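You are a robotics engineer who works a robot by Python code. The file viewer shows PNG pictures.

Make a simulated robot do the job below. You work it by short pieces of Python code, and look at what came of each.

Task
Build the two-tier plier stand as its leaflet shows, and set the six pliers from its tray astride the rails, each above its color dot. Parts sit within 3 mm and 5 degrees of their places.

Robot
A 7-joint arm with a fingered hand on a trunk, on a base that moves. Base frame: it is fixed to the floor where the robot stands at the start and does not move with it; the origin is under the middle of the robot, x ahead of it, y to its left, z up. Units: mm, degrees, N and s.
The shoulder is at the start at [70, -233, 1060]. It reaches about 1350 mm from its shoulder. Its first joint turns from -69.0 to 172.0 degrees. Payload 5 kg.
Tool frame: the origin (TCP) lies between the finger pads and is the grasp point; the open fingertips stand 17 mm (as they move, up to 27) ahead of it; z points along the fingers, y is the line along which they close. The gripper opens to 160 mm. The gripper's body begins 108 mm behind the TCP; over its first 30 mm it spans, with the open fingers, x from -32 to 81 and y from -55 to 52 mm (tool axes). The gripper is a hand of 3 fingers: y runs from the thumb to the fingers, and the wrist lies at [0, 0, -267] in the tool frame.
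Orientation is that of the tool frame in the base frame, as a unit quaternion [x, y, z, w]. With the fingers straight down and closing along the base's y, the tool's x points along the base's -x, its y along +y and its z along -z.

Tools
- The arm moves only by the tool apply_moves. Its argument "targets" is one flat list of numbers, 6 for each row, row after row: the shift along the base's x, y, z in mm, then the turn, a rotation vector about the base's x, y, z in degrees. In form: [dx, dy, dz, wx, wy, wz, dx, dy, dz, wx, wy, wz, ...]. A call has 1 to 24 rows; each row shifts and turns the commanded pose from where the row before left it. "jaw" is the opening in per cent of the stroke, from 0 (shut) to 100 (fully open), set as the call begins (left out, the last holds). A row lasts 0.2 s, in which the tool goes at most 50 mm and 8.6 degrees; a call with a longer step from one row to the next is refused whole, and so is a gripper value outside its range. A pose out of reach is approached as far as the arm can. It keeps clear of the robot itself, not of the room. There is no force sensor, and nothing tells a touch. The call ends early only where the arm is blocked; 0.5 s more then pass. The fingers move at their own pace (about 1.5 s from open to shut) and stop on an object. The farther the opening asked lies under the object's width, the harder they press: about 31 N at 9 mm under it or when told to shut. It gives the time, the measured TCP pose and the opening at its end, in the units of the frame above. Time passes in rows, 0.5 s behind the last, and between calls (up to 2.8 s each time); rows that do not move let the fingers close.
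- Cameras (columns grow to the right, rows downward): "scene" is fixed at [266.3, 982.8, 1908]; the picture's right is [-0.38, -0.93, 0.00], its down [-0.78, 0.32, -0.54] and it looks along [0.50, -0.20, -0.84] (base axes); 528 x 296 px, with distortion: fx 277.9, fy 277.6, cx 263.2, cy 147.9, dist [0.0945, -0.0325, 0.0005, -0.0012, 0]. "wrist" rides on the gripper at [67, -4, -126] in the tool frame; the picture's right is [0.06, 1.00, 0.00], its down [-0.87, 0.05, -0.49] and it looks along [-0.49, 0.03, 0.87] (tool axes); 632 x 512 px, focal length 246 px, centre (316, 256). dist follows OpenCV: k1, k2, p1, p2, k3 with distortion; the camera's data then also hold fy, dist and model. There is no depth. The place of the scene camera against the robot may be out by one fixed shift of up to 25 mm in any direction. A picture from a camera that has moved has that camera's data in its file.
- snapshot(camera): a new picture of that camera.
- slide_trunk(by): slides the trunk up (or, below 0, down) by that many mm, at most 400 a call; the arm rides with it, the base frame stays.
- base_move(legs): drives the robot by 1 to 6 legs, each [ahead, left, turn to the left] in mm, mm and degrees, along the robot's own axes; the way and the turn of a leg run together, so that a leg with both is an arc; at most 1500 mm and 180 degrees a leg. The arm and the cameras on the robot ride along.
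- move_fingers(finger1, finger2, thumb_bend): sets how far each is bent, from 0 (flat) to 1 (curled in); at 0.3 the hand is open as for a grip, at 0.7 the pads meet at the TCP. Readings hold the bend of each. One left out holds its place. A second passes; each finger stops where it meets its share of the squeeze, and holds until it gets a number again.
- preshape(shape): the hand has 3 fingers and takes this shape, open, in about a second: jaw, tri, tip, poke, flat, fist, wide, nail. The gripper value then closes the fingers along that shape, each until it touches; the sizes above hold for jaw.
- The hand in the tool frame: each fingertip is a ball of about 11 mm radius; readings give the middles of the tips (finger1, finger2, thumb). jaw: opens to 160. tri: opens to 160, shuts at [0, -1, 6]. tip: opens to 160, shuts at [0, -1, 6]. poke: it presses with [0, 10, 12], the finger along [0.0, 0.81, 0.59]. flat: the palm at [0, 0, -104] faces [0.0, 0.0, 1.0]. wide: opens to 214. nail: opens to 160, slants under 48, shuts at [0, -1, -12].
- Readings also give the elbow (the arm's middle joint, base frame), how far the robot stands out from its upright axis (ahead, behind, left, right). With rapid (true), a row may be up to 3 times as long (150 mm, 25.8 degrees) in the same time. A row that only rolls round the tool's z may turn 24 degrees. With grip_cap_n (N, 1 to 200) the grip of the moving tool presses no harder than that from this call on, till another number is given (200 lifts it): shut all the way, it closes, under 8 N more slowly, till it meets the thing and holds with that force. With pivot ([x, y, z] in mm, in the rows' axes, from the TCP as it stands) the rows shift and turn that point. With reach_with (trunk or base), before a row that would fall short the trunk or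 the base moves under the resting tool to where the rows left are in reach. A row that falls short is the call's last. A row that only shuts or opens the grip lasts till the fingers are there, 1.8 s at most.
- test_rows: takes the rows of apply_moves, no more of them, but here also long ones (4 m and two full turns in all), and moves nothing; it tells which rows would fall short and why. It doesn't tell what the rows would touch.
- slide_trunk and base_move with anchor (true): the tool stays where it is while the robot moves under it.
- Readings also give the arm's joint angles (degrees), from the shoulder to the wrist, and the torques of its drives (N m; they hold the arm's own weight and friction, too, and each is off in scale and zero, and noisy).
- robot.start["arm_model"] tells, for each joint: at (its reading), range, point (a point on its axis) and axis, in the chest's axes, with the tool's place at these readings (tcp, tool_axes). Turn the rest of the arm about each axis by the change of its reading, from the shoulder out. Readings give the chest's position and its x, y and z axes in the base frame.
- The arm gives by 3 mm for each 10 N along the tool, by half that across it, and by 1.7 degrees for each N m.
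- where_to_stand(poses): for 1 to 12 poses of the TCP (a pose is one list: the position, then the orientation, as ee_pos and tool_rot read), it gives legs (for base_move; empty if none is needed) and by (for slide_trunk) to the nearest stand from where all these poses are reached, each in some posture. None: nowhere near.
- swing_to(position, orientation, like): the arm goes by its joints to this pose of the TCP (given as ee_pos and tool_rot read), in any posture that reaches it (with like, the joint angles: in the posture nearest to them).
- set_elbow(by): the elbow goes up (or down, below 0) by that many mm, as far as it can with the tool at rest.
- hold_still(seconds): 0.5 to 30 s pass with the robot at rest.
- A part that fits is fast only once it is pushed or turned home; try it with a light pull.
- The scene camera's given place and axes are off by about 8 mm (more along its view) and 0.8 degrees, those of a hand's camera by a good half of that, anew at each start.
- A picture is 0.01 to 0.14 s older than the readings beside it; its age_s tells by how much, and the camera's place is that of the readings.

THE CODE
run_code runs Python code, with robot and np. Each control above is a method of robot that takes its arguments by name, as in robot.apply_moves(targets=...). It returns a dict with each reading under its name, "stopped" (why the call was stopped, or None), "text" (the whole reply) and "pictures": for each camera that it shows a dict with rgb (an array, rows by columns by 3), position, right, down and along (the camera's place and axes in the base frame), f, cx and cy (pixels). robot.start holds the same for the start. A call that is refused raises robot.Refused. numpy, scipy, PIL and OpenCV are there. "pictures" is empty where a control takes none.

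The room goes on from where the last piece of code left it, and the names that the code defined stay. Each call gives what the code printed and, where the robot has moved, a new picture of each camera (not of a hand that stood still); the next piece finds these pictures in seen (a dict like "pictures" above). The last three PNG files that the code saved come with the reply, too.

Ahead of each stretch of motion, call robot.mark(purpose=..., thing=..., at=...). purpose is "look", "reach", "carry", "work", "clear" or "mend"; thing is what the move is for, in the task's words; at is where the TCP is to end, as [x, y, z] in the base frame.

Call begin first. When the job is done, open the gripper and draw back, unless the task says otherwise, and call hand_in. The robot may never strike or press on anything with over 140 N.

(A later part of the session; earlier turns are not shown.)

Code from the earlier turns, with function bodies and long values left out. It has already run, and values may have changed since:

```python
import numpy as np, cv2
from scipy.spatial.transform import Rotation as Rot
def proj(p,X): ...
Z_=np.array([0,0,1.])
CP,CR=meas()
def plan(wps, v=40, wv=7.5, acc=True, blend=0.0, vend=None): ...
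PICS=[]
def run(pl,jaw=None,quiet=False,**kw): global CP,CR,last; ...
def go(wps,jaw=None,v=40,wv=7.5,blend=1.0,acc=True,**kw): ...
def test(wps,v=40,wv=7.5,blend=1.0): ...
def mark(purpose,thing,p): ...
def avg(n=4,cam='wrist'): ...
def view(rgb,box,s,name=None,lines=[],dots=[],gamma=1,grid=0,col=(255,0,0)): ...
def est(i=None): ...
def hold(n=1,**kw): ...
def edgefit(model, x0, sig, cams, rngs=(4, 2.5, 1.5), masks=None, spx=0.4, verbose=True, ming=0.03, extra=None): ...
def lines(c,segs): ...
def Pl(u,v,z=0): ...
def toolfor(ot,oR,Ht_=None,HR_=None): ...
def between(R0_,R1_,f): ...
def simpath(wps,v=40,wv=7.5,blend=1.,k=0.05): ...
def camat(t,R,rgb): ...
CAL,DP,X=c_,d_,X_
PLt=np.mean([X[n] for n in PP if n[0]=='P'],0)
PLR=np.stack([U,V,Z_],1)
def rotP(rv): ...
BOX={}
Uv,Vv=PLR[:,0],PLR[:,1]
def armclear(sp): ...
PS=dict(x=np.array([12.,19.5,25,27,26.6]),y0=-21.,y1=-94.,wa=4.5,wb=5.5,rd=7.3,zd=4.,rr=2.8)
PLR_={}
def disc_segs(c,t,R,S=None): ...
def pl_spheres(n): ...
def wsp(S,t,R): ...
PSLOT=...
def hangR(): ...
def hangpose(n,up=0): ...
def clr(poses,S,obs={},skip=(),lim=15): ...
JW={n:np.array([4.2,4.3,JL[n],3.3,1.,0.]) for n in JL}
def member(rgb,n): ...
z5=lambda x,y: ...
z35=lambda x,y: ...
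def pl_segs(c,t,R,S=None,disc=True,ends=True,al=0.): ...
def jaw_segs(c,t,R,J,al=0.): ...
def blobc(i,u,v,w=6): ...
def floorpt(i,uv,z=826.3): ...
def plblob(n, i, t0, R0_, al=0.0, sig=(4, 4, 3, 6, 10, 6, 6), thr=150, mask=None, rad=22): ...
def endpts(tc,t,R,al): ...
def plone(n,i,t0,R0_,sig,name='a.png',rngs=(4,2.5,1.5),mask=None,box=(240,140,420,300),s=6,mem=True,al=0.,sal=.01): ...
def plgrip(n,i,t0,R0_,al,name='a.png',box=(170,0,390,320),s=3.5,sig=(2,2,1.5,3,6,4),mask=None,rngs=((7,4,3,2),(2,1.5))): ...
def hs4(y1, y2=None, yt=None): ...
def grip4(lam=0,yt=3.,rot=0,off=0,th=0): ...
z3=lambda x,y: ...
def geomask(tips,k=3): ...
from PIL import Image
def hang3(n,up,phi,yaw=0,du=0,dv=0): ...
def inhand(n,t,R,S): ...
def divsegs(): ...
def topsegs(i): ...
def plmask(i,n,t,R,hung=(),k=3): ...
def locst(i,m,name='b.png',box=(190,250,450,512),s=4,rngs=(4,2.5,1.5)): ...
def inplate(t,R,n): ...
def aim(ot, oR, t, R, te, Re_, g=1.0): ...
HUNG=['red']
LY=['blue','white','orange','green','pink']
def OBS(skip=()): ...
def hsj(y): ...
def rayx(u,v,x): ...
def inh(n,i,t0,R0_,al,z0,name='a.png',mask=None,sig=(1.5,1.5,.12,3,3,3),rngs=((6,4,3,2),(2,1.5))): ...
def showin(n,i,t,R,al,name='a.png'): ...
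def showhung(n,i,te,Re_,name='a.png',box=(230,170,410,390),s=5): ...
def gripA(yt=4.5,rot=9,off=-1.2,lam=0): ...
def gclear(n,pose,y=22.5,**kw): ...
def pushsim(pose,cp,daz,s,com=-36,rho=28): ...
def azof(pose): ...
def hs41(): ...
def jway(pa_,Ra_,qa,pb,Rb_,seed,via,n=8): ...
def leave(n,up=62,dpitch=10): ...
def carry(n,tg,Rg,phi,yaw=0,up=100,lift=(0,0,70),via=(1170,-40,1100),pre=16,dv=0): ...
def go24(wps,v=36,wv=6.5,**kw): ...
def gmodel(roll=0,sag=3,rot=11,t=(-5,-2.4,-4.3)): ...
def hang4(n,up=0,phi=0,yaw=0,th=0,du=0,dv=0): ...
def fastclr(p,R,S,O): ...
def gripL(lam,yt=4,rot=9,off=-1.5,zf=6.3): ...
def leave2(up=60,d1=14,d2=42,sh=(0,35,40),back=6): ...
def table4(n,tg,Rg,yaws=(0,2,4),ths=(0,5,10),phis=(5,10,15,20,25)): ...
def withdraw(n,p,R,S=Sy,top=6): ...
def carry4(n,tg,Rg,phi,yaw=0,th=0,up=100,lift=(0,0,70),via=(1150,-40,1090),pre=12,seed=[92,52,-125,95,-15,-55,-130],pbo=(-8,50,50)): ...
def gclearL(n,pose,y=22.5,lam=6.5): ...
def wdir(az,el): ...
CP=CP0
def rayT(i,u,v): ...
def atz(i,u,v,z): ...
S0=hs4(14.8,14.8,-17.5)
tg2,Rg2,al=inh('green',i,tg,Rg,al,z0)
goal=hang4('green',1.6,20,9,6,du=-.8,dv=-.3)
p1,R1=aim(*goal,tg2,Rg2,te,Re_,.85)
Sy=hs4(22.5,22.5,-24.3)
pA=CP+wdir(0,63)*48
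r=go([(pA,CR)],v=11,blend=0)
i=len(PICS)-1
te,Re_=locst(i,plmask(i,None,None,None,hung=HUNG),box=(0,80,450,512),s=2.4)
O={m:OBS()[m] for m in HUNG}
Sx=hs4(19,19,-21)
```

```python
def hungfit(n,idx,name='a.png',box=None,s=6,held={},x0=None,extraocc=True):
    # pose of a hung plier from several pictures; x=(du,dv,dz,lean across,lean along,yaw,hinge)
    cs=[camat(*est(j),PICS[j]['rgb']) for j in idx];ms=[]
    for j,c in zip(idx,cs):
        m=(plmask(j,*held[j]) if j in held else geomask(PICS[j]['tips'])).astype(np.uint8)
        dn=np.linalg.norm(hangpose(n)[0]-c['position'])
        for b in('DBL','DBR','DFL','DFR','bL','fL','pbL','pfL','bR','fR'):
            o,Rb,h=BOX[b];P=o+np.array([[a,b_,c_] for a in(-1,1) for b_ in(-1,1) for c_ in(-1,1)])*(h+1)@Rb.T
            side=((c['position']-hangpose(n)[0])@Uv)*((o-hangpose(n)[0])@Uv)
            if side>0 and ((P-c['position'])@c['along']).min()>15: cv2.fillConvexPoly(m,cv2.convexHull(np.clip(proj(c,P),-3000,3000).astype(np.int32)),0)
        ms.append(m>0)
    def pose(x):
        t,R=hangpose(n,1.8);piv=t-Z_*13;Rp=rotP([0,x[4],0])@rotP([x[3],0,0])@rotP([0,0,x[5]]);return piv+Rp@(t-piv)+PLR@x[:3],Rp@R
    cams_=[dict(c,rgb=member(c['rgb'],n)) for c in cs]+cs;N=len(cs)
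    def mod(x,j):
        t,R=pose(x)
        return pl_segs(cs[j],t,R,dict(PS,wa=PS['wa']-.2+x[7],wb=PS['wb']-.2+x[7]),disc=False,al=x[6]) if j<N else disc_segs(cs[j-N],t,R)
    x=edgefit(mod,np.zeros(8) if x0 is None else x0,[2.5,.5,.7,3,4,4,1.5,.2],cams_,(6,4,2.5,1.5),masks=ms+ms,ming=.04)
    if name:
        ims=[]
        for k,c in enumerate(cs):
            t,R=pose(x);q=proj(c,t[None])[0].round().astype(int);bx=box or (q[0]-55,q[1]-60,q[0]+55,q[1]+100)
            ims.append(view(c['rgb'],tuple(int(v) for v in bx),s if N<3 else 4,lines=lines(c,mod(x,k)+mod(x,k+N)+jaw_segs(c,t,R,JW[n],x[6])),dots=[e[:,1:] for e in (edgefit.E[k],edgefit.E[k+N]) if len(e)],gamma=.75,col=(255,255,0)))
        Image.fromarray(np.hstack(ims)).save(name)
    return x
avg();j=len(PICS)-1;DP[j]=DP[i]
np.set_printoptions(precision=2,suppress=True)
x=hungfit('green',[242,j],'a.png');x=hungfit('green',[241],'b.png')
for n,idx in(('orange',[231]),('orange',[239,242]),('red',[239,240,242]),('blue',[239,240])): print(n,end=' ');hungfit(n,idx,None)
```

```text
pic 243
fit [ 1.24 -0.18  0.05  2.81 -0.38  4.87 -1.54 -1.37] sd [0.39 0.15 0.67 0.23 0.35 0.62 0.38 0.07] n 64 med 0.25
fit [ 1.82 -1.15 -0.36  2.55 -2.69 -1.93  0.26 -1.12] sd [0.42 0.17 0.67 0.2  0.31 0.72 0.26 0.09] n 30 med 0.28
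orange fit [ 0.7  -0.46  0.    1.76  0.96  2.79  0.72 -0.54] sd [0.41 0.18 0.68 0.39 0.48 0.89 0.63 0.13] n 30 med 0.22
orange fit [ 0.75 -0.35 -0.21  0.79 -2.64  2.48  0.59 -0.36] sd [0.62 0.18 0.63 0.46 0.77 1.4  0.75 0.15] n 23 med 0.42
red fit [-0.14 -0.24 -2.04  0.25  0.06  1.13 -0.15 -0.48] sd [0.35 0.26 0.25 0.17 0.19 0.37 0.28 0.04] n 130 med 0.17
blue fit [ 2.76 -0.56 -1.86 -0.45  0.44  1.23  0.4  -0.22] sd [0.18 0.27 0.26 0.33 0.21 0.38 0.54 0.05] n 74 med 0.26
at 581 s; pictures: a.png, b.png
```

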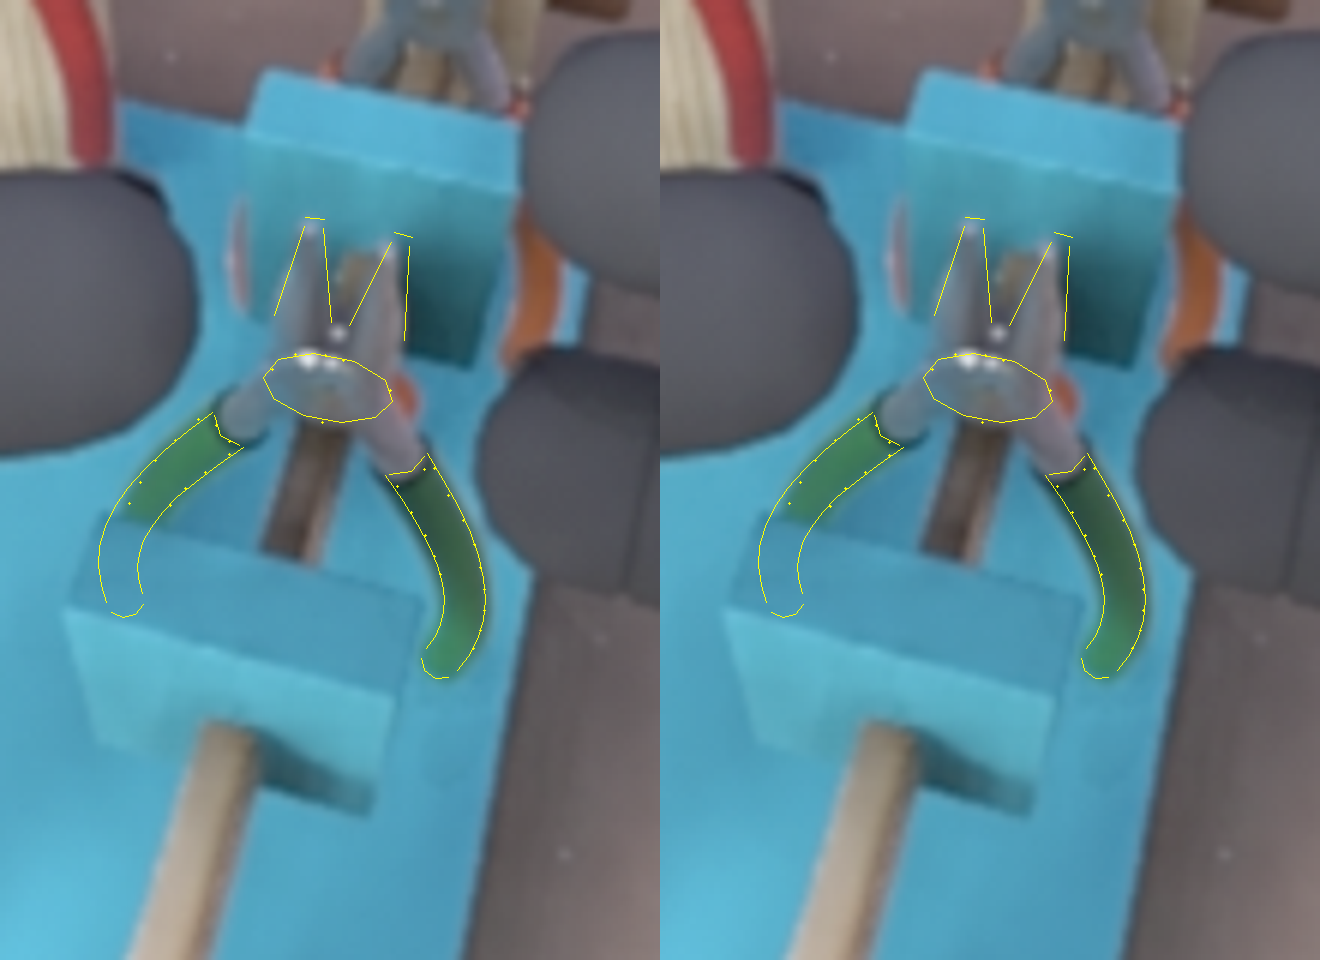

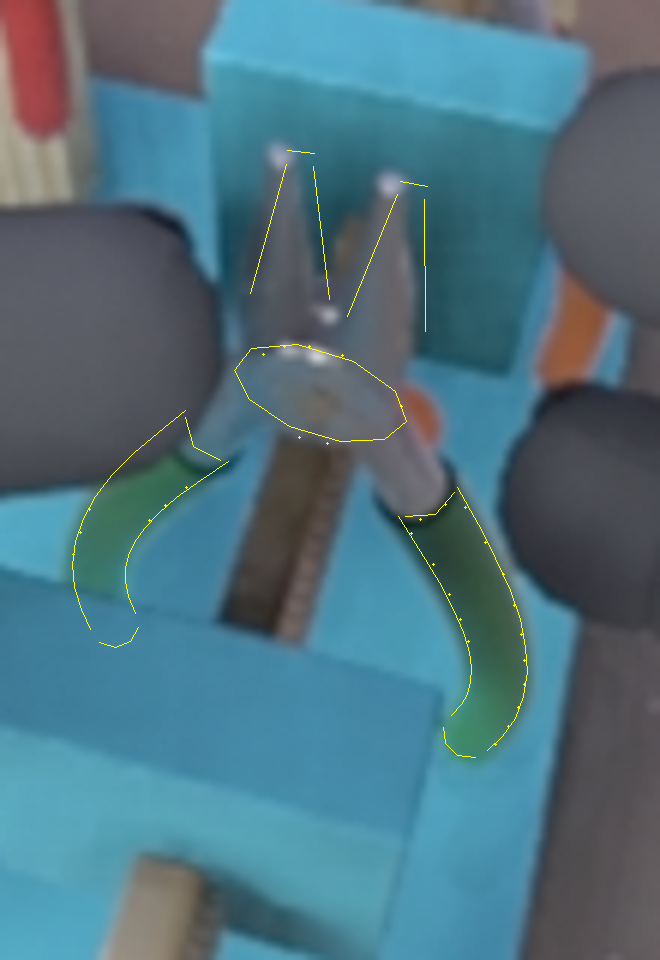

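```python
def crops(n,idx,pt=(0,0,3.6),h=14,s=9,name='a.png'):
    ims=[]
    for j in idx:
        c=camat(*est(j),PICS[j]['rgb']);t,R=hangpose(n,0);q=proj(c,(t+R@np.array(pt,float))[None])[0];x0,y0=int(q[0])-h,int(q[1])-h
        im=view(c['rgb'],(x0,y0,x0+2*h,y0+2*h),s,dots=[q[None]],gamma=.7,grid=5,col=(255,0,0));ims.append(im);print(n,j,q.round(1))
    return np.hstack(ims)
Image.fromarray(np.vstack([crops('blue',[207,220,239,240,242]),crops('red',[196,207,228,240,242])])).save('a.png')
```

```text
blue 207 [310.4 271. ]
blue 220 [327.3 197.5]
blue 239 [121.3 226.6]
blue 240 [118.4 180.5]
blue 242 [184.1 214.6]
red 196 [310.8 268.5]
red 207 [314.3 202.5]
red 228 [117.3 186.5]
red 240 [197.3 110.2]
red 242 [230.6 155.2]
at 581 s; pictures: a.png
```

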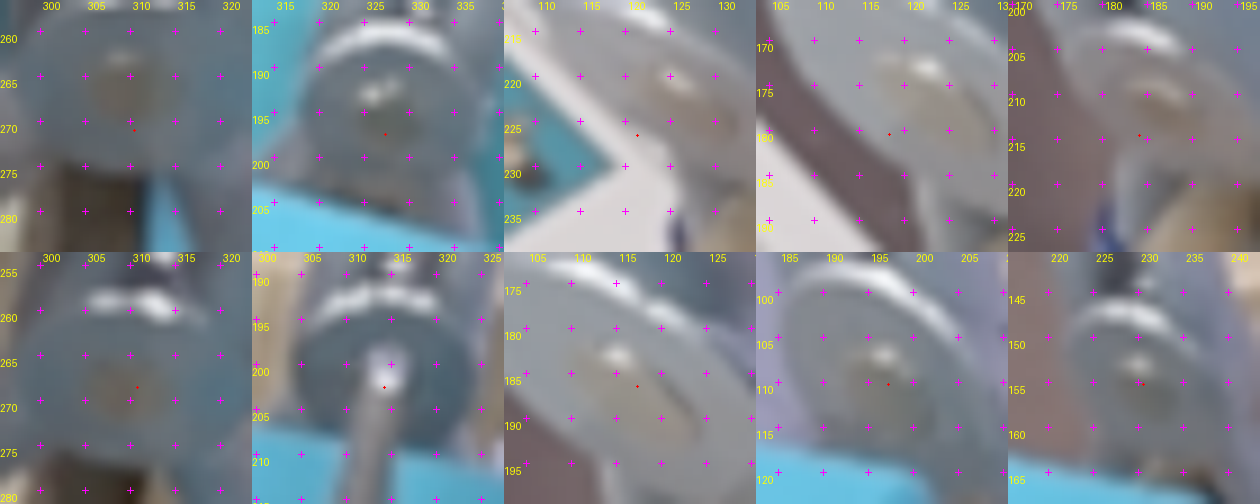

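```python
def tri(obs):
    A=np.zeros((3,3));b=np.zeros(3);L=[]
    for j,(u,v) in obs.items():
        o,d_=rayT(j,u,v);M=np.eye(3)-np.outer(d_,d_);A+=M;b+=M@o;L.append((M,o))
    p=np.linalg.solve(A,b);return p,[round(float(np.linalg.norm(M@(p-o))),1) for M,o in L]
for n,obs in(('blue',{207:(309.8,266.3),220:(327,195.2),239:(127.5,223.5),240:(124,177.7),242:(186.3,211.5)}),('red',{196:(309.6,268.3),228:(117,188.5),240:(197.2,111),242:(230.5,155.8)})):
    p,res=tri(obs);print(n,((p-Pl(*PSLOT[n]))@PLR).round(1),res)
print(PSLOT)
a=view(PICS[240]['rgb'],(70,120,190,240),9,gamma=.8,name='a.png')
```

```text
blue [-0.1  0.4  8.7] [0.4, 0.4, 0.7, 0.3, 0.4]
red [-3.4  0.5  8.8] [0.3, 0.5, 0.1, 0.2]
{'white': (-66.1, 42, 144), 'blue': (0, 42, 144), 'red': (66.1, 42, 144), 'pink': (-66.1, -42, 106), 'green': (0, -42, 106), 'orange': (66.1, -42, 106)}
at 581 s; pictures: a.png
```

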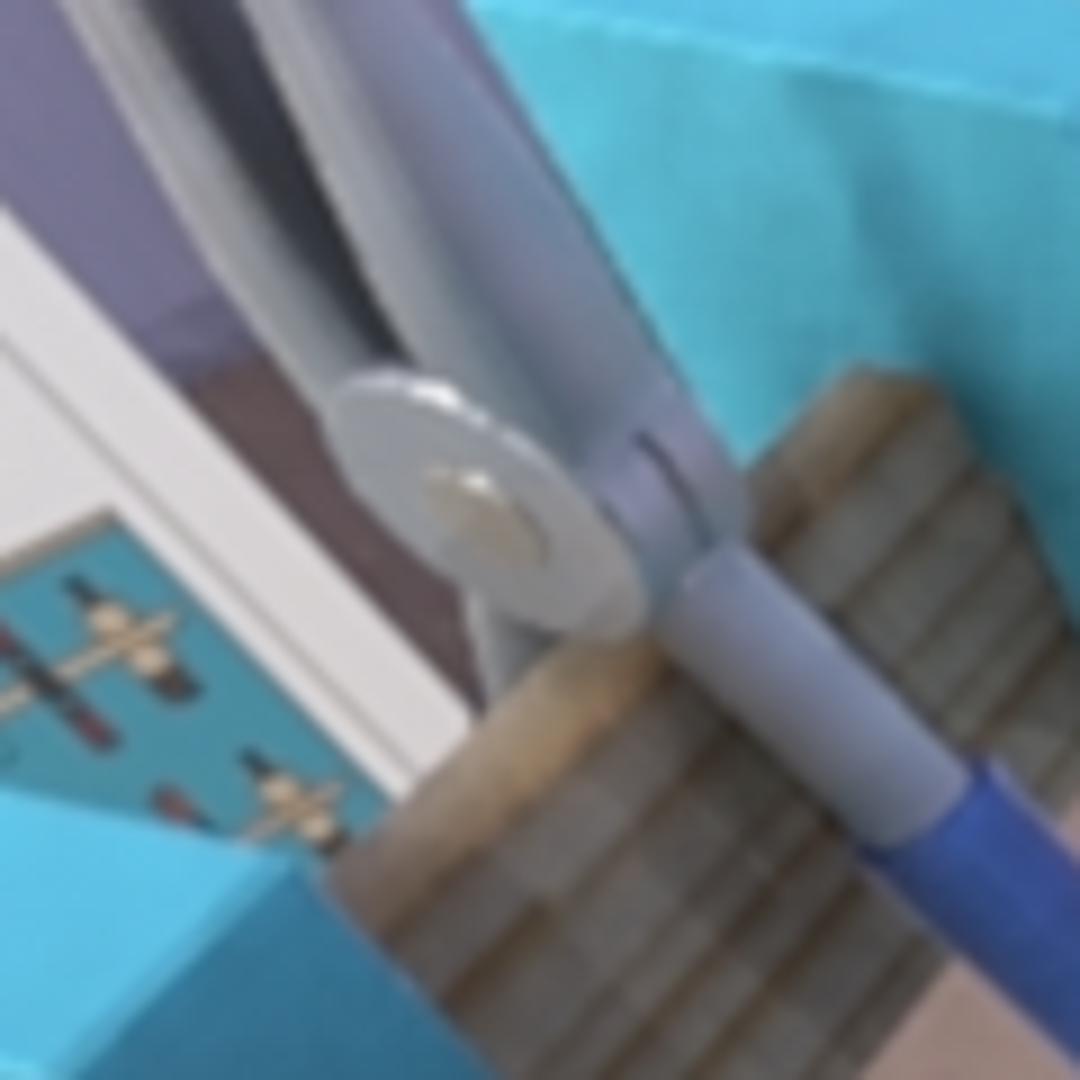

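```python
def crops2(n,idx,pt,h=20,s=6):
    ims=[]
    for j in idx:
        c=camat(*est(j),PICS[j]['rgb']);t,R=hangpose(n,0);q=proj(c,(t+R@np.array(pt,float))[None])[0];x0,y0=int(q[0])-h,int(q[1])-h
        ims.append(view(c['rgb'],(x0,y0,x0+2*h,y0+2*h),s,dots=[q[None]],gamma=.75,grid=10,col=(255,0,0)));print(n,j,pt,q.round(1))
    return np.hstack(ims)
Image.fromarray(np.vstack([crops2('blue',[207,220,239,240,242],(4.8,35,0)),crops2('red',[196,207,228,240,242],(4.5,27,0)),crops2('orange',[230,231,239,240,242],(4.8,35,0)),crops2('orange',[230,231,239,240,242],(0,0,3.6))])).save('a.png')
```

```text
blue 207 (4.8, 35, 0) [336.1 213.2]
blue 220 (4.8, 35, 0) [349.5 148.9]
blue 239 (4.8, 35, 0) [ 83.9 160.8]
blue 240 (4.8, 35, 0) [73.2 86.7]
blue 242 (4.8, 35, 0) [170.1 163.5]
red 196 (4.5, 27, 0) [333.2 230.2]
red 207 (4.5, 27, 0) [329.2 165.4]
red 228 (4.5, 27, 0) [ 91.9 119.4]
red 240 (4.5, 27, 0) [190.8  51.2]
red 242 (4.5, 27, 0) [229.9 118.2]
orange 230 (4.8, 35, 0) [322.  221.2]
orange 231 (4.8, 35, 0) [321.2 243.9]
orange 239 (4.8, 35, 0) [328.2 179.6]
orange 240 (4.8, 35, 0) [347.4 139.8]
orange 242 (4.8, 35, 0) [343.1 178.2]
orange 230 (0, 0, 3.6) [304.7 270.9]
orange 231 (0, 0, 3.6) [308.7 276.8]
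orange 239 (0, 0, 3.6) [316.4 220.7]
orange 240 (0, 0, 3.6) [331.3 190.8]
orange 242 (0, 0, 3.6) [331.2 213.1]
at 581 s; pictures: a.png
```

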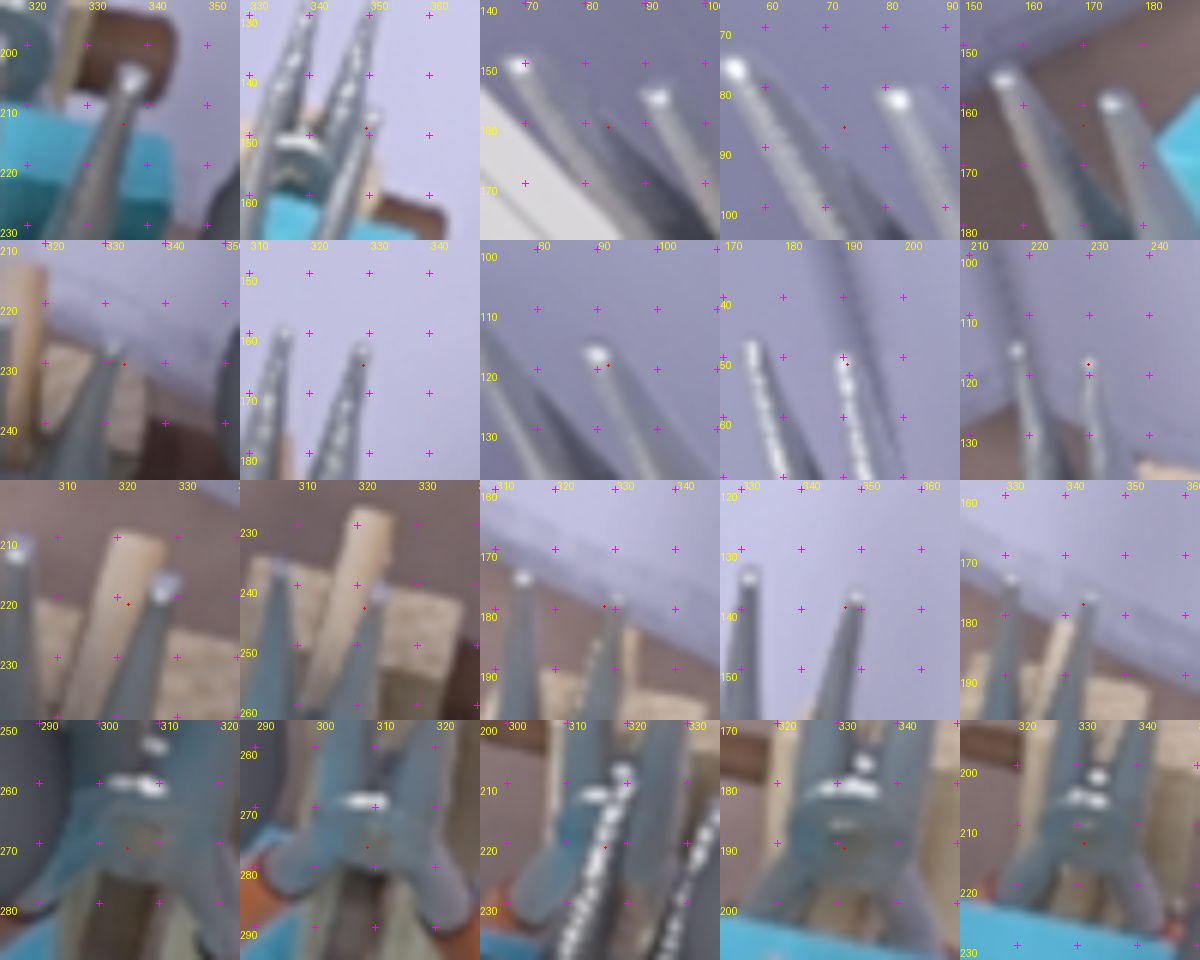

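```python
for n,w_,obs in(('blue','front tip',{207:(337.5,205.8),220:(350.7,147),239:(92.3,155.8),240:(82,82.2),242:(174.8,159.8)}),('blue','back tip',{239:(69.3,150.3),240:(55,77),242:(156.6,155.8)}),('red','front tip',{196:(331.2,227.3),207:(329,163),228:(90.3,117.6),240:(190.3,50.3),242:(229.8,117.8)}),('orange','front tip',{231:(323.8,241.4),239:(330.3,178.3),240:(349.2,138.2),242:(344.3,177)}),('orange','rivet',{231:(310,275.6),240:(331.6,189.7),242:(331.3,212.3)})):
    p,res=tri(obs);print(n,w_,((p-Pl(*PSLOT[n]))@PLR).round(1),res)
Image.fromarray(np.vstack([crops2('green',[241,242],(0,0,3.6),h=30,s=8),crops2('white',[220,220],(0,0,3.6),h=30,s=8)])).save('a.png')
```

```text
blue front tip [ 3.6 -5.3 44.8] [1.1, 0.3, 0.3, 0.3, 0.3]
blue back tip [ 3.8  5.5 44.4] [0.2, 0.1, 0.1]
red front tip [ 0.8 -3.8 36.9] [0.5, 0.9, 0.4, 0.3, 0.6]
orange front tip [ 2.6 -5.6 44. ] [0.4, 0.2, 0.2, 0.3]
orange rivet [-2.4 -0.2  9.4] [0.5, 0.2, 0.3]
green 241 (0, 0, 3.6) [305.1 272.2]
green 242 (0, 0, 3.6) [312.1 276.9]
white 220 (0, 0, 3.6) [310.1 264.8]
white 220 (0, 0, 3.6) [310.1 264.8]
at 581 s; pictures: a.png
```

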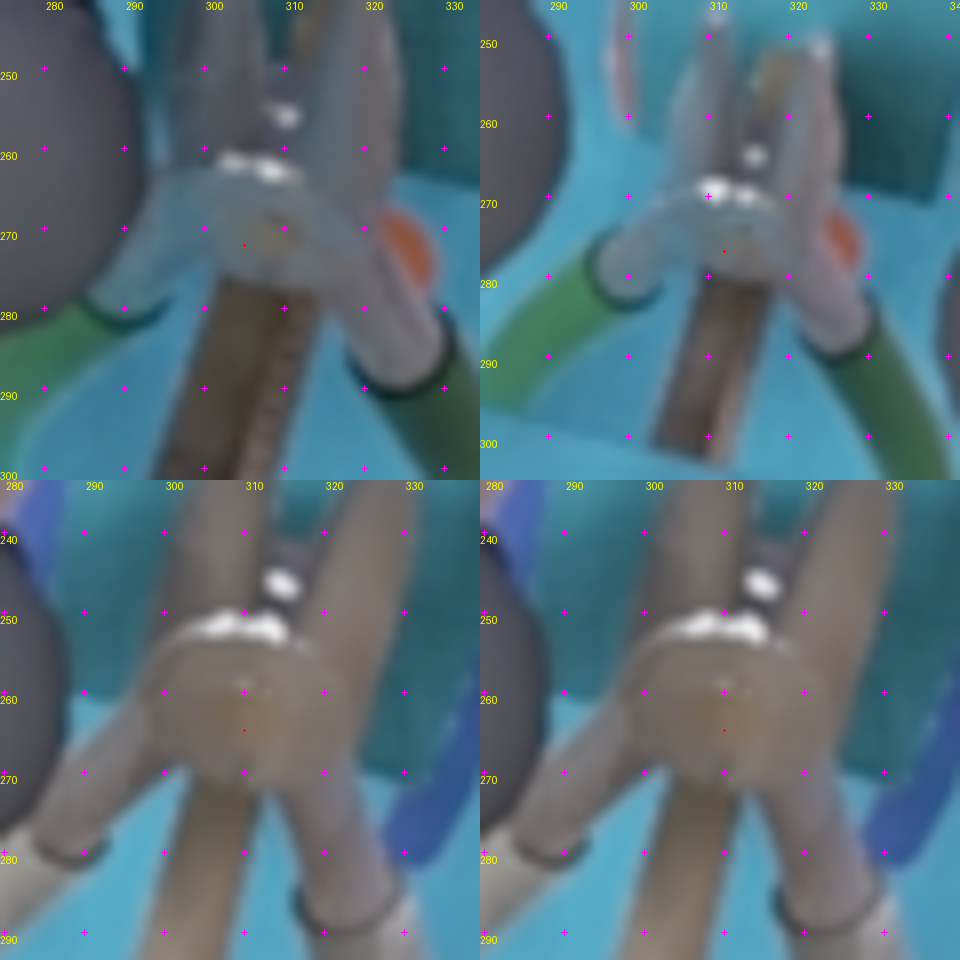

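```python
for n,j,uv in(('green',241,(308,271.5)),('green',242,(314,275.8)),('white',220,(309.7,262.8)),('blue',207,(309.8,266.3)),('red',196,(309.6,268.3)),('orange',231,(310,275.6))):
    q=atz(j,*uv,PSLOT[n][2]+8.8);print(n,j,'u',round(q[0]+4.1-PSLOT[n][0],1),'v',round(q[1]-PSLOT[n][1],1))
for j,A,B in((242,(298.6,278.5),(325.7,284.5)),(241,(290.5,277),(324.3,284.5))):
    a,b=atz(j,*A,106+8.8-19.7),atz(j,*B,106+8.8-19.7);print(j,a.round(1),b.round(1),'yaw',np.degrees(np.arctan2(b[0]-a[0],a[1]-b[1])).round(1))
DU={'blue':3.8,'red':.8,'orange':1.7,'green':1.5,'white':2.}
def OBS(skip=()):
    o={m:wsp(pl_spheres(m),hangpose(m,-.6)[0]+Uv*DU.get(m,0),hangR()) for m in HUNG if m not in skip};o.update({m:wsp(pl_spheres(m),*PLR_[m]) for m in LY if m not in skip});return o
for hp_ in(8,10,12,15):
  for yaw in(0,5):
    G=gmodel(0,sag=0,rot=10.5,t=(-4.5,-2.4,-2.5))
    ot,oR=hangpose('blue',-.6);ot=ot+Uv*3.8;p,R=toolfor(ot,rotP([0,0,yaw])@rotP([0,hp_,0])@oR,*G)
    print(hp_,yaw,((np.array([[15,14.5,-11.6],[-15,14.5,-11.6],[0,-16.8,-13.3]])@R.T+p-ot)@oR).round(1).tolist(),clr([(p,R)],hs4(22.5,22.5,-24.3),OBS(),lim=12),clr([(p-Uv*4,R)],hs4(14.5,14.5,-17),OBS(['blue']),lim=8))
```

```text
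green 241 u 1.7 v -1.3
green 242 u 2.1 v -1.0
white 220 u 2.4 v 0.4
blue 207 u 4.5 v 0.4
red 196 u 1.0 v 0.6
orange 231 u 2.1 v -0.6
242 [  3.5 -29.7  95.1] [  4.1 -52.1  95.1] yaw 1.5
241 [  2.5 -31.4  95.1] [  3.  -52.5  95.1] yaw 1.5
8 0 [[13.1, 23.3, 5.9], [18.5, -5.9, 10.0], [-15.0, 3.3, 10.4]] {'bL': (-5.2, 0, [-20, -21, -119]), 'rB': (-4.3, 0, [-20, 0, -119]), 'pbL': (-3.0, 0, [-20, -21, -119]), 'blue': (5.2, 0, [15, 22, -12]), 'DBL': (9.2, 0, [0, -29, -15])} {'rB': (-4.3, 0, [-20, 0, -119]), 'bL': (-2.0, 0, [-20, -21, -119]), 'pbL': (-0.2, 0, [-20, -21, -119]), 'DBL': (2.5, 0, [0, -26, -17])}
8 5 [[13.5, 23.3, 4.8], [19.3, -5.9, 8.4], [-14.0, 3.3, 11.7]] {'rB': (-8.0, 0, [-20, -21, -119]), 'bL': (-4.5, 0, [-20, -21, -119]), 'pbL': (-3.1, 0, [-20, -42, -119]), 'blue': (5.1, 0, [15, 22, -12]), 'DBL': (6.6, 0, [0, -33, -17])} {'rB': (-8.0, 0, [-20, -21, -119]), 'bL': (-1.2, 0, [-20, -21, -119]), 'DBL': (0.0, 0, [0, -26, -17]), 'pbL': (0.5, 0, [-20, -21, -119])}
10 0 [[13.1, 23.5, 5.1], [18.5, -5.6, 10.2], [-15.0, 3.6, 10.3]] {'bL': (-2.0, 0, [-20, -21, -119]), 'rB': (-0.3, 0, [-20, 0, -119]), 'pbL': (0.1, 0, [-20, -42, -119]), 'blue': (4.9, 0, [15, 22, -12]), 'DBL': (9.3, 0, [0, -29, -15])} {'rB': (-0.3, 0, [-20, 0, -119]), 'bL': (0.5, 0, [-20, -21, -119]), 'pbL': (2.5, 0, [-20, -42, -119]), 'DBL': (2.5, 0, [0, -26, -17])}
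10 5 [[13.5, 23.5, 3.9], [19.4, -5.6, 8.6], [-14.0, 3.6, 11.6]] {'rB': (-4.0, 0, [-20, -21, -119]), 'bL': (-1.5, 0, [-20, -21, -119]), 'pbL': (-0.5, 0, [-20, -42, -119]), 'blue': (4.8, 0, [15, 22, -12]), 'DBL': (6.6, 0, [0, -33, -17])} {'rB': (-4.0, 0, [-20, -21, -119]), 'DBL': (0.1, 0, [0, -26, -17]), 'bL': (1.2, 0, [-20, -21, -119]), 'pbL': (2.6, 0, [-20, -42, -119])}
12 0 [[13.1, 23.7, 4.3], [18.5, -5.2, 10.4], [-15.0, 4.0, 10.2]] {'bL': (1.5, 0, [-20, -21, -119]), 'pbL': (3.1, 0, [-20, -42, -119]), 'rB': (3.8, 0, [-20, 0, -119]), 'blue': (4.7, 0, [15, 22, -12]), 'DBL': (9.4, 0, [0, -29, -15])} {'DBL': (2.6, 0, [0, -26, -17]), 'bL': (3.5, 0, [-20, -21, -119]), 'rB': (3.8, 0, [-20, 0, -119]), 'pbL': (5.1, 0, [-20, -42, -119])}
12 5 [[13.4, 23.7, 3.1], [19.4, -5.2, 8.8], [-14.0, 4.0, 11.5]] {'rB': (0.1, 0, [-20, -21, -119]), 'bL': (1.9, 0, [-20, -21, -119]), 'pbL': (2.6, 0, [-20, -42, -119]), 'blue': (4.6, 0, [15, 22, -12]), 'DBL': (6.7, 0, [0, -33, -17])} {'rB': (0.1, 0, [-20, -21, -119]), 'DBL': (0.2, 0, [0, -26, -17]), 'bL': (4.1, 0, [-20, -21, -119]), 'pbL': (5.3, 0, [-20, -42, -119])}
15 0 [[13.1, 23.9, 3.0], [18.5, -4.6, 10.7], [-15.0, 4.5, 10.0]] {'blue': (4.5, 0, [15, 22, -12]), 'bL': (7.1, 0, [-20, -21, -119]), 'pbL': (8.2, 0, [-20, -42, -119]), 'rB': (9.5, 0, [-20, -21, -119]), 'DBL': (9.5, 0, [0, -29, -15])} {'DBL': (2.8, 0, [0, -26, -17]), 'rB': (5.8, 0, [-15, 14, -12])}
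15 5 [[13.3, 23.9, 1.9], [19.4, -4.6, 9.0], [-14.1, 4.5, 11.2]] {'blue': (4.4, 0, [15, 22, -12]), 'rB': (6.2, 0, [-20, -21, -119]), 'DBL': (6.8, 0, [0, -33, -17]), 'bL': (7.3, 0, [-20, -21, -119]), 'pbL': (7.8, 0, [-20, -42, -119])} {'DBL': (0.4, 0, [0, -26, -17]), 'rB': (6.1, 0, [0, -17, -13])}
at 581 s; pictures: none, as the robot has not moved
```

```python
G=gmodel(0,sag=0,rot=10.5,t=(-4.3,-2.4,-3.3))
ot,oR=hangpose('blue',-.6);ot=ot+Uv*4.0;pb_,Rb_=toolfor(ot,rotP([0,15,0])@oR,*G)
Sw=hs4(27,27,-28.5)
wps=[(CP+Z_*62+Uv*4,CR),(pb_+Z_*85+Uv*4,Rb_),(pb_+Z_*48+Uv*2,Rb_)]
print(clr(plan(wps,v=5,wv=1.5),Sw,OBS(),lim=25));sp=simpath(wps+[(pb_,Rb_)]);armclear(sp);print(sp[::2].round());test(wps+[(pb_,Rb_)])
print(clr([(pb_+Z_*z+Uv*z/24,Rb_) for z in range(48,-1,-4)],Sw,OBS(),lim=15))
```

```text
{'white': (6.9, 0, [0, -73, -59]), 'DBL': (12.9, 0, [0, -51, -23]), 'blue': (13.5, 38, [-5, -21, 0]), 'green': (22.9, 0, [-15, 19, 0]), 'DFL': (23.3, 0, [-20, 19, 0])}
arm min l [-265. -183. -157. -199.] min z [1415. 1153. 1075. 1061.] margin 18.0 end [  78.   48. -119.   90.  -19.  -82. -134.    0.]
[[  87.   64. -129.  104.    0.  -65. -147.    0.]
 [  86.   61. -120.  103.  -15.  -72. -141.    0.]
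 [  79.   51. -114.   93.  -22.  -83. -137.    0.]
 [  78.   48. -119.   90.  -19.  -82. -134.    0.]]
7 every row is in reach
fingertips at the last pose, as now bent (base frame): [[1141.0, 360.0, 1029.0], [1133.0, 360.0, 1000.0], [1160.0, 400.0, 1006.0]]
{'bL': (6.4, 12, [-20, -21, -119]), 'pbL': (7.5, 12, [-20, -42, -119]), 'blue': (8.7, 12, [-5, -21, 0]), 'rB': (9.1, 12, [-20, -21, -119]), 'DBL': (12.1, 12, [0, -33, -15])}
at 581 s; pictures: scene, wrist
```

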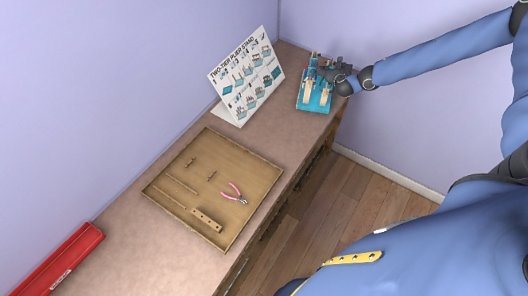

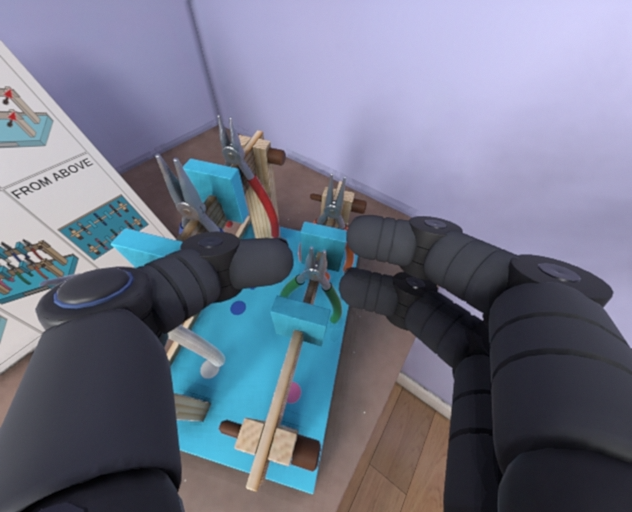

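```python
pl=plan(wps,v=24,wv=5,blend=.6)
def densify(pl,k=4):
    P=[(CP,CR)]+pl;return [(a[0]+(b[0]-a[0])*f,between(a[1],b[1],f)) for a,b in zip(P[:-1],P[1:]) for f in np.arange(1,k+1)/k]
print(len(pl),clr(densify(pl),Sw,OBS(),lim=25))
mark('mend','blue pliers (4 mm off their dot)',pb_)
r=run(pl,jaw=20);print(r['fingertips'])
avg();i=len(PICS)-1
te,Re_=locst(i,plmask(i,None,None,None,hung=HUNG),box=(170,150,470,512),s=3);print(CP-te,(te-pb_)@PLR)
showhung(['blue','white'],i,te,Re_,box=(220,200,420,500),s=4)
```

```text
9 {'white': (7.0, 0, [0, -73, -59]), 'DBL': (13.0, 0, [0, -51, -23]), 'blue': (13.5, 35, [-5, -21, 0]), 'green': (23.0, 0, [-15, 19, 0]), 'DFL': (23.6, 0, [-20, 19, 0])}
t 582.9 pos [1164.79 -352.94 1054.5 ] err [-2.16 -1.8   0.46] rot err [-0.24  0.19 -0.12] gap 30.9 q [79.2, 52.1, -114.7, 94.4, -19.2, -83.1, -139.6] stopped None
[[15.3, 27.0, -11.9], [-14.9, 27.3, -12.5], [0.4, -28.5, -13.1]]
pic 244
fit [-0.68  1.74  1.77 -0.27 -0.39  0.19] sd [0.06 0.09 0.15 0.04 0.03 0.03] n 295 med 0.36
[ 3.13  0.54 -3.2 ] [ 1.4  -3.12 51.2 ]
at 583 s; pictures: scene, wrist, b.png, a.png
```

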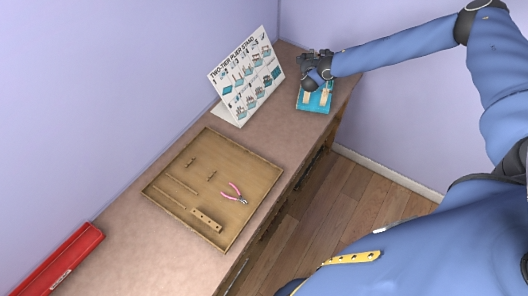

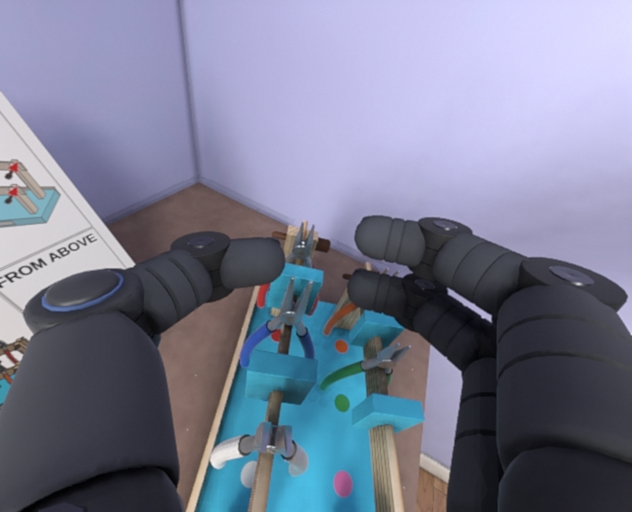

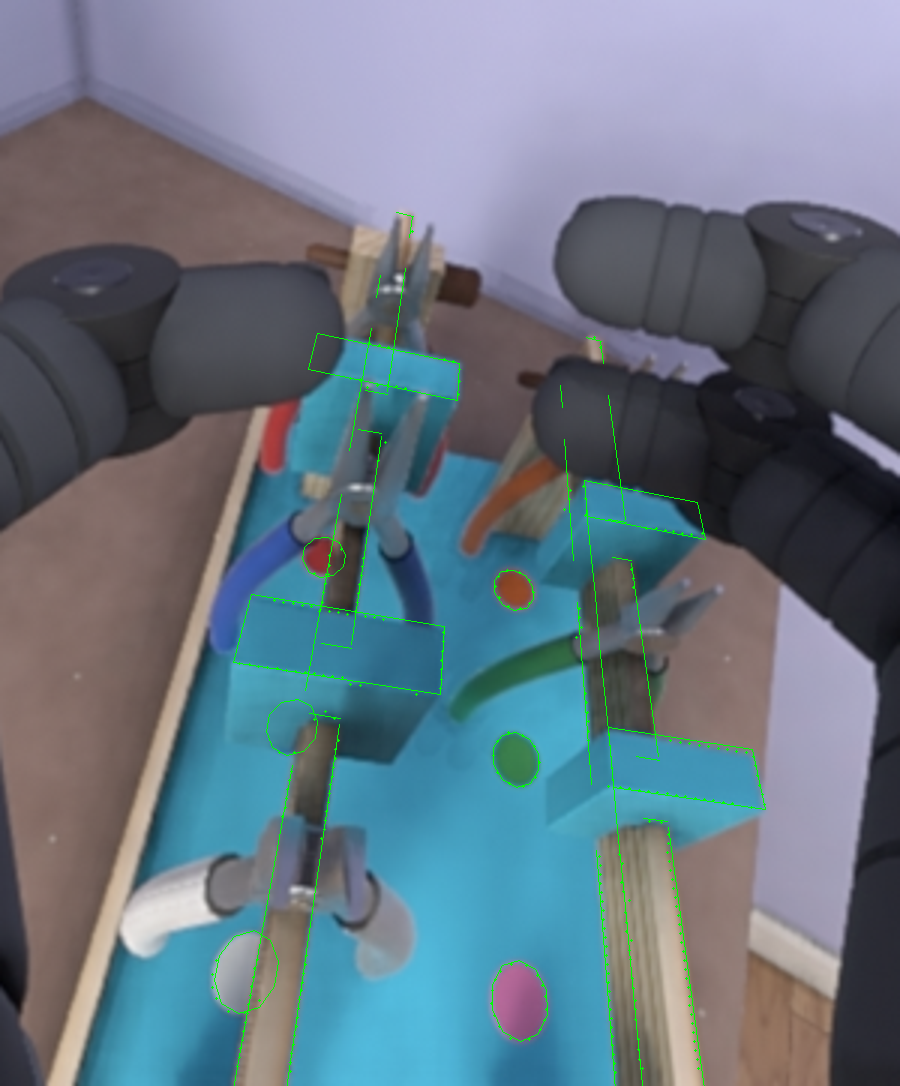

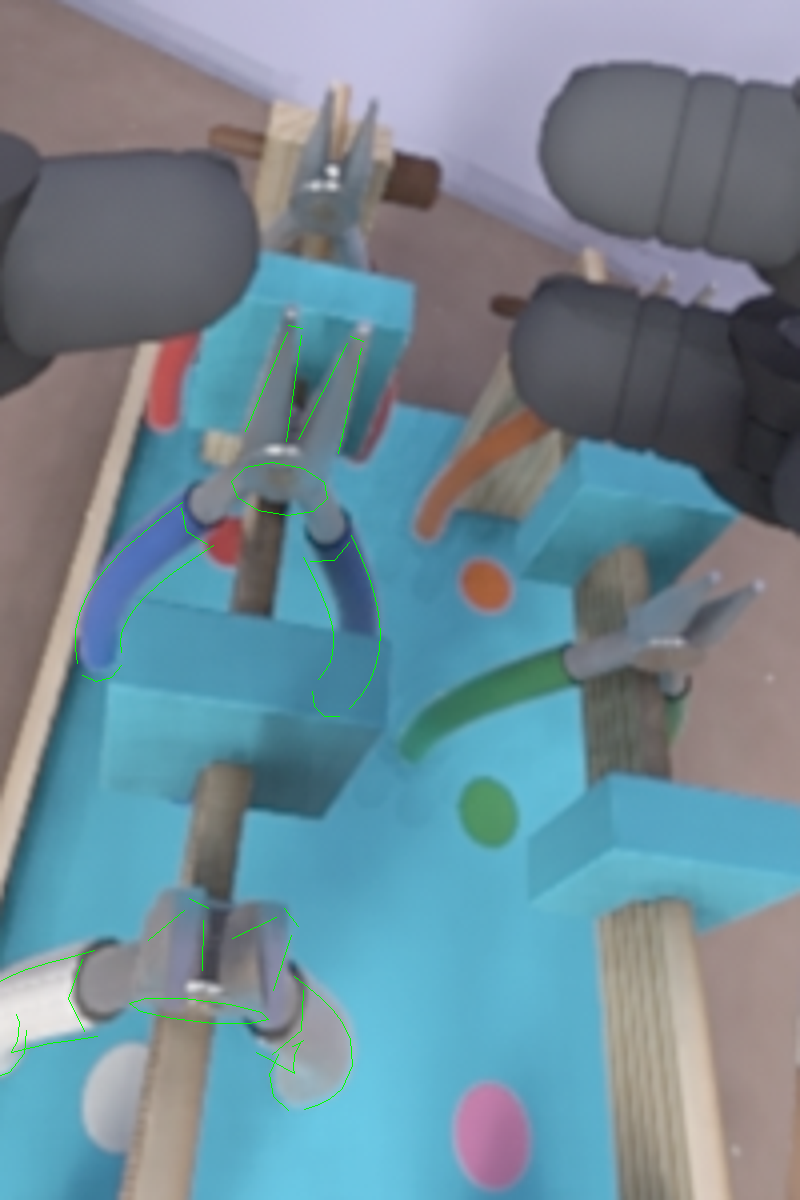

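```python
for n,A,B in(('white',(244.5,444),(290.5,450.5)),('green',(363,365.5),(388.5,371.5)),('blue',(271,325.8),(302,331.5))):
    z=PSLOT[n][2]+8.8-19.7;a,b=atz(i,*A,z),atz(i,*B,z);print(n,(a-[*PSLOT[n]]).round(1),(b-[*PSLOT[n]]).round(1))
dd=pb_-te;dd=dd-(CP-te)*np.array([.3,.3,.25]);print(dd@PLR)
dR=Rot.from_matrix(Rb_@Re_.T).as_rotvec();r=go([(CP+dd+Z_*2,Rot.from_rotvec(dR*.7).as_matrix()@CR)],v=12)
avg();i=len(PICS)-1
te,Re_=locst(i,plmask(i,None,None,None,hung=HUNG),box=(170,130,470,512),s=2.8);print(CP-te,(te-pb_)@PLR)
print(clr([(te,Re_)],Sw,OBS(),lim=12));print(((np.array([[15,14.5,-11.6],[-15,14.5,-11.6],[0,-16.8,-13.3]])@Re_.T+te-ot)@oR).round(1).tolist())
view(PICS[i]['rgb'],(270,195,360,315),9,'a.png',gamma=.7,grid=10)
```

```text
white [  1.3  11.6 -10.9] [  0.9 -12.5 -10.9]
green [  2.7  11.2 -10.9] [  1.2 -12.  -10.9]
blue [  3.1  11.  -10.9] [  2.9 -11.6 -10.9]
[ -1.58   2.18 -50.4 ]
t 584.5 pos [1165.36 -350.54 1006.8 ] err [-3.07 -1.65  1.16] rot err [-0.07  0.18  0.23] gap 30.9 q [77.7, 49.1, -118.2, 90.6, -17.4, -81.9, -136.8] stopped None
pic 245
fit [-0.19  0.05  0.3  -0.16 -0.08  0.1 ] sd [0.04 0.07 0.12 0.02 0.02 0.03] n 279 med 0.17
[ 2.68  1.22 -1.05] [ 0.62 -0.76  0.65]
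{'bL': (7.2, 0, [-20, -21, -119]), 'pbL': (7.8, 0, [-20, -42, -119]), 'blue': (8.4, 0, [-5, -21, 0]), 'rB': (9.5, 0, [-20, -21, -119])}
[[13.8, 24.2, 1.6], [19.4, -4.3, 9.3], [-14.2, 4.8, 8.7]]
at 585 s; pictures: scene, wrist, b.png, a.png
```

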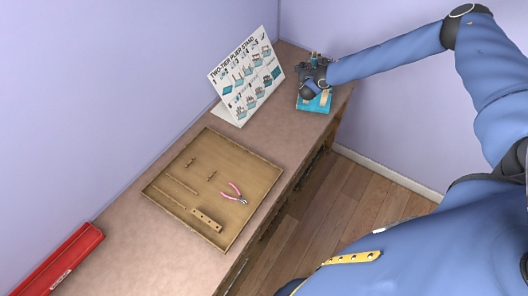

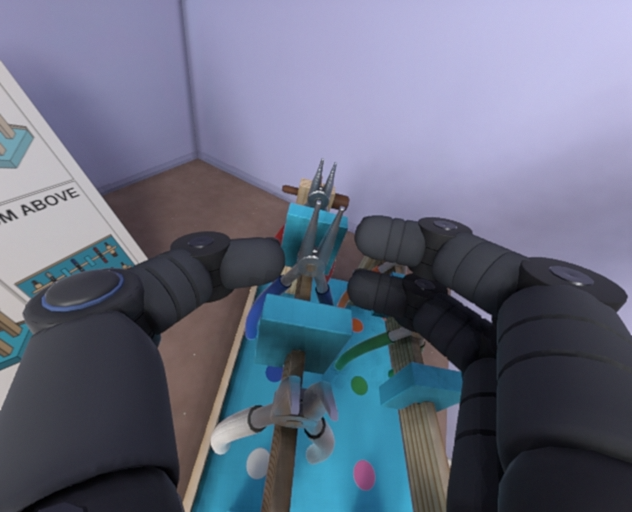

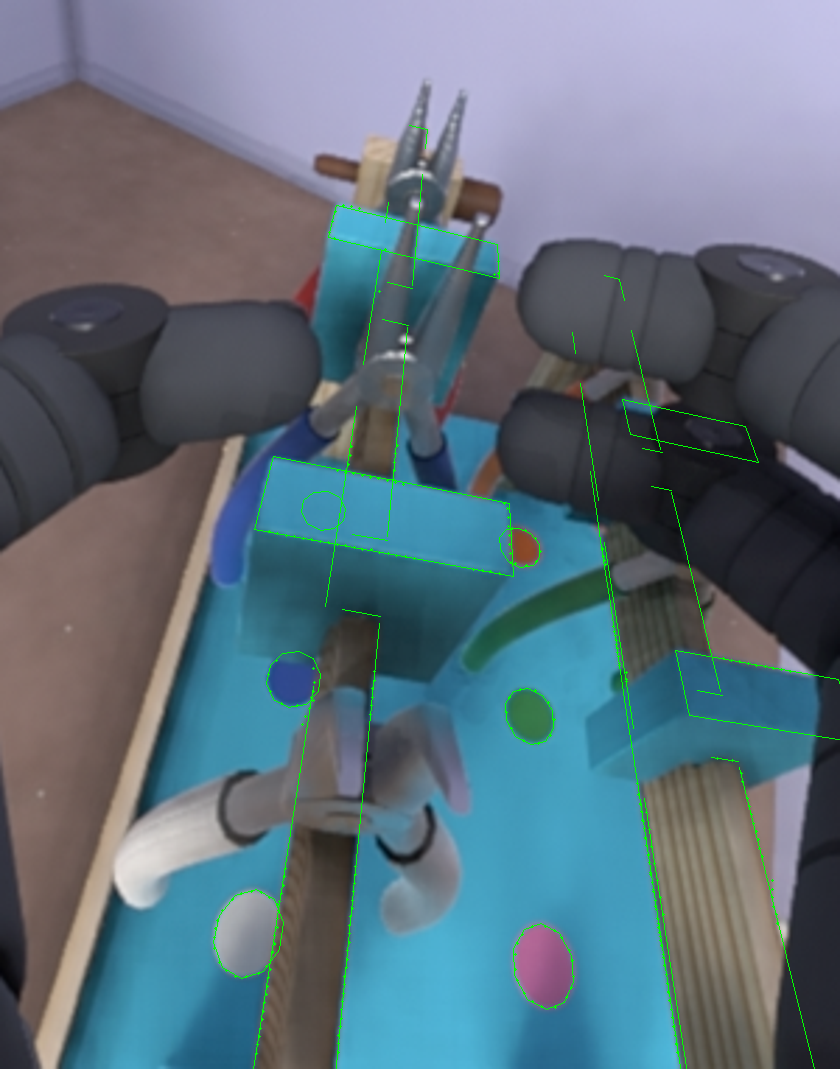

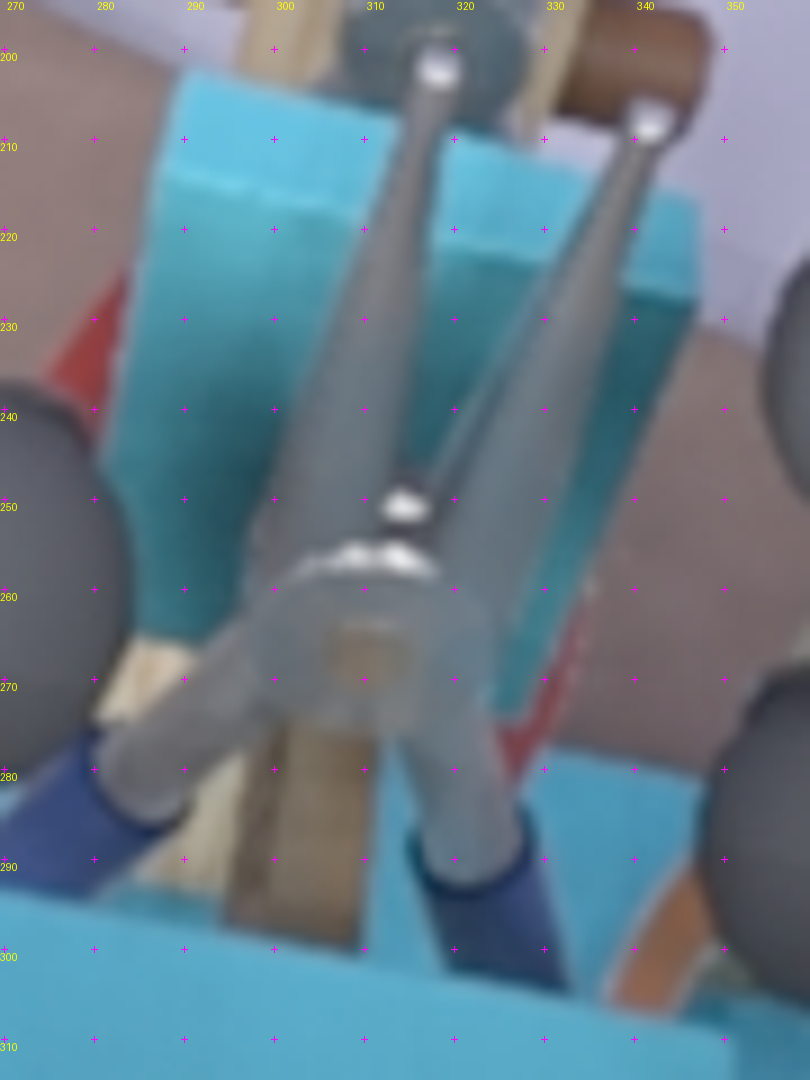

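```python
q=atz(i,310.5,267.5,144+8.8);print(q+[4.1,0,0]);i_pre=i
r=hold(6,jaw=0,grip_cap_n=6);print(r['fingertips'],r['joint torques'])
avg();i=len(PICS)-1
te,Re_=locst(i,plmask(i,None,None,None,hung=HUNG),name=None);print(CP-te,(te-pb_)@PLR)
Image.fromarray(np.hstack([view(PICS[j]['rgb'],(245,190,355,350),6,gamma=.7,grid=10) for j in(i_pre,i)])).save('a.png')
```

```text
[  3.52  42.04 152.8 ]
t 586.5 pos [1165.64 -350.13 1007.1 ] err [-2.79 -1.24  1.46] rot err [-0.03  0.25  0.05] gap 10.5 q [77.6, 49.1, -118.1, 90.6, -17.4, -81.9, -136.9] stopped None
[[15.6, 15.3, -10.7], [-14.9, 15.5, -12.1], [0.5, -18.8, -13.2]] [42.58, 6.26, 13.68, 1.02, 1.78, -1.44, 0.04]
pic 246
fit [-0.21  0.54  0.43 -0.33 -0.13  0.22] sd [0.05 0.09 0.15 0.03 0.03 0.03] n 263 med 0.18
[ 2.51  0.36 -1.44] [-0.13 -0.3   1.04]
at 587 s; pictures: scene, wrist, a.png
```

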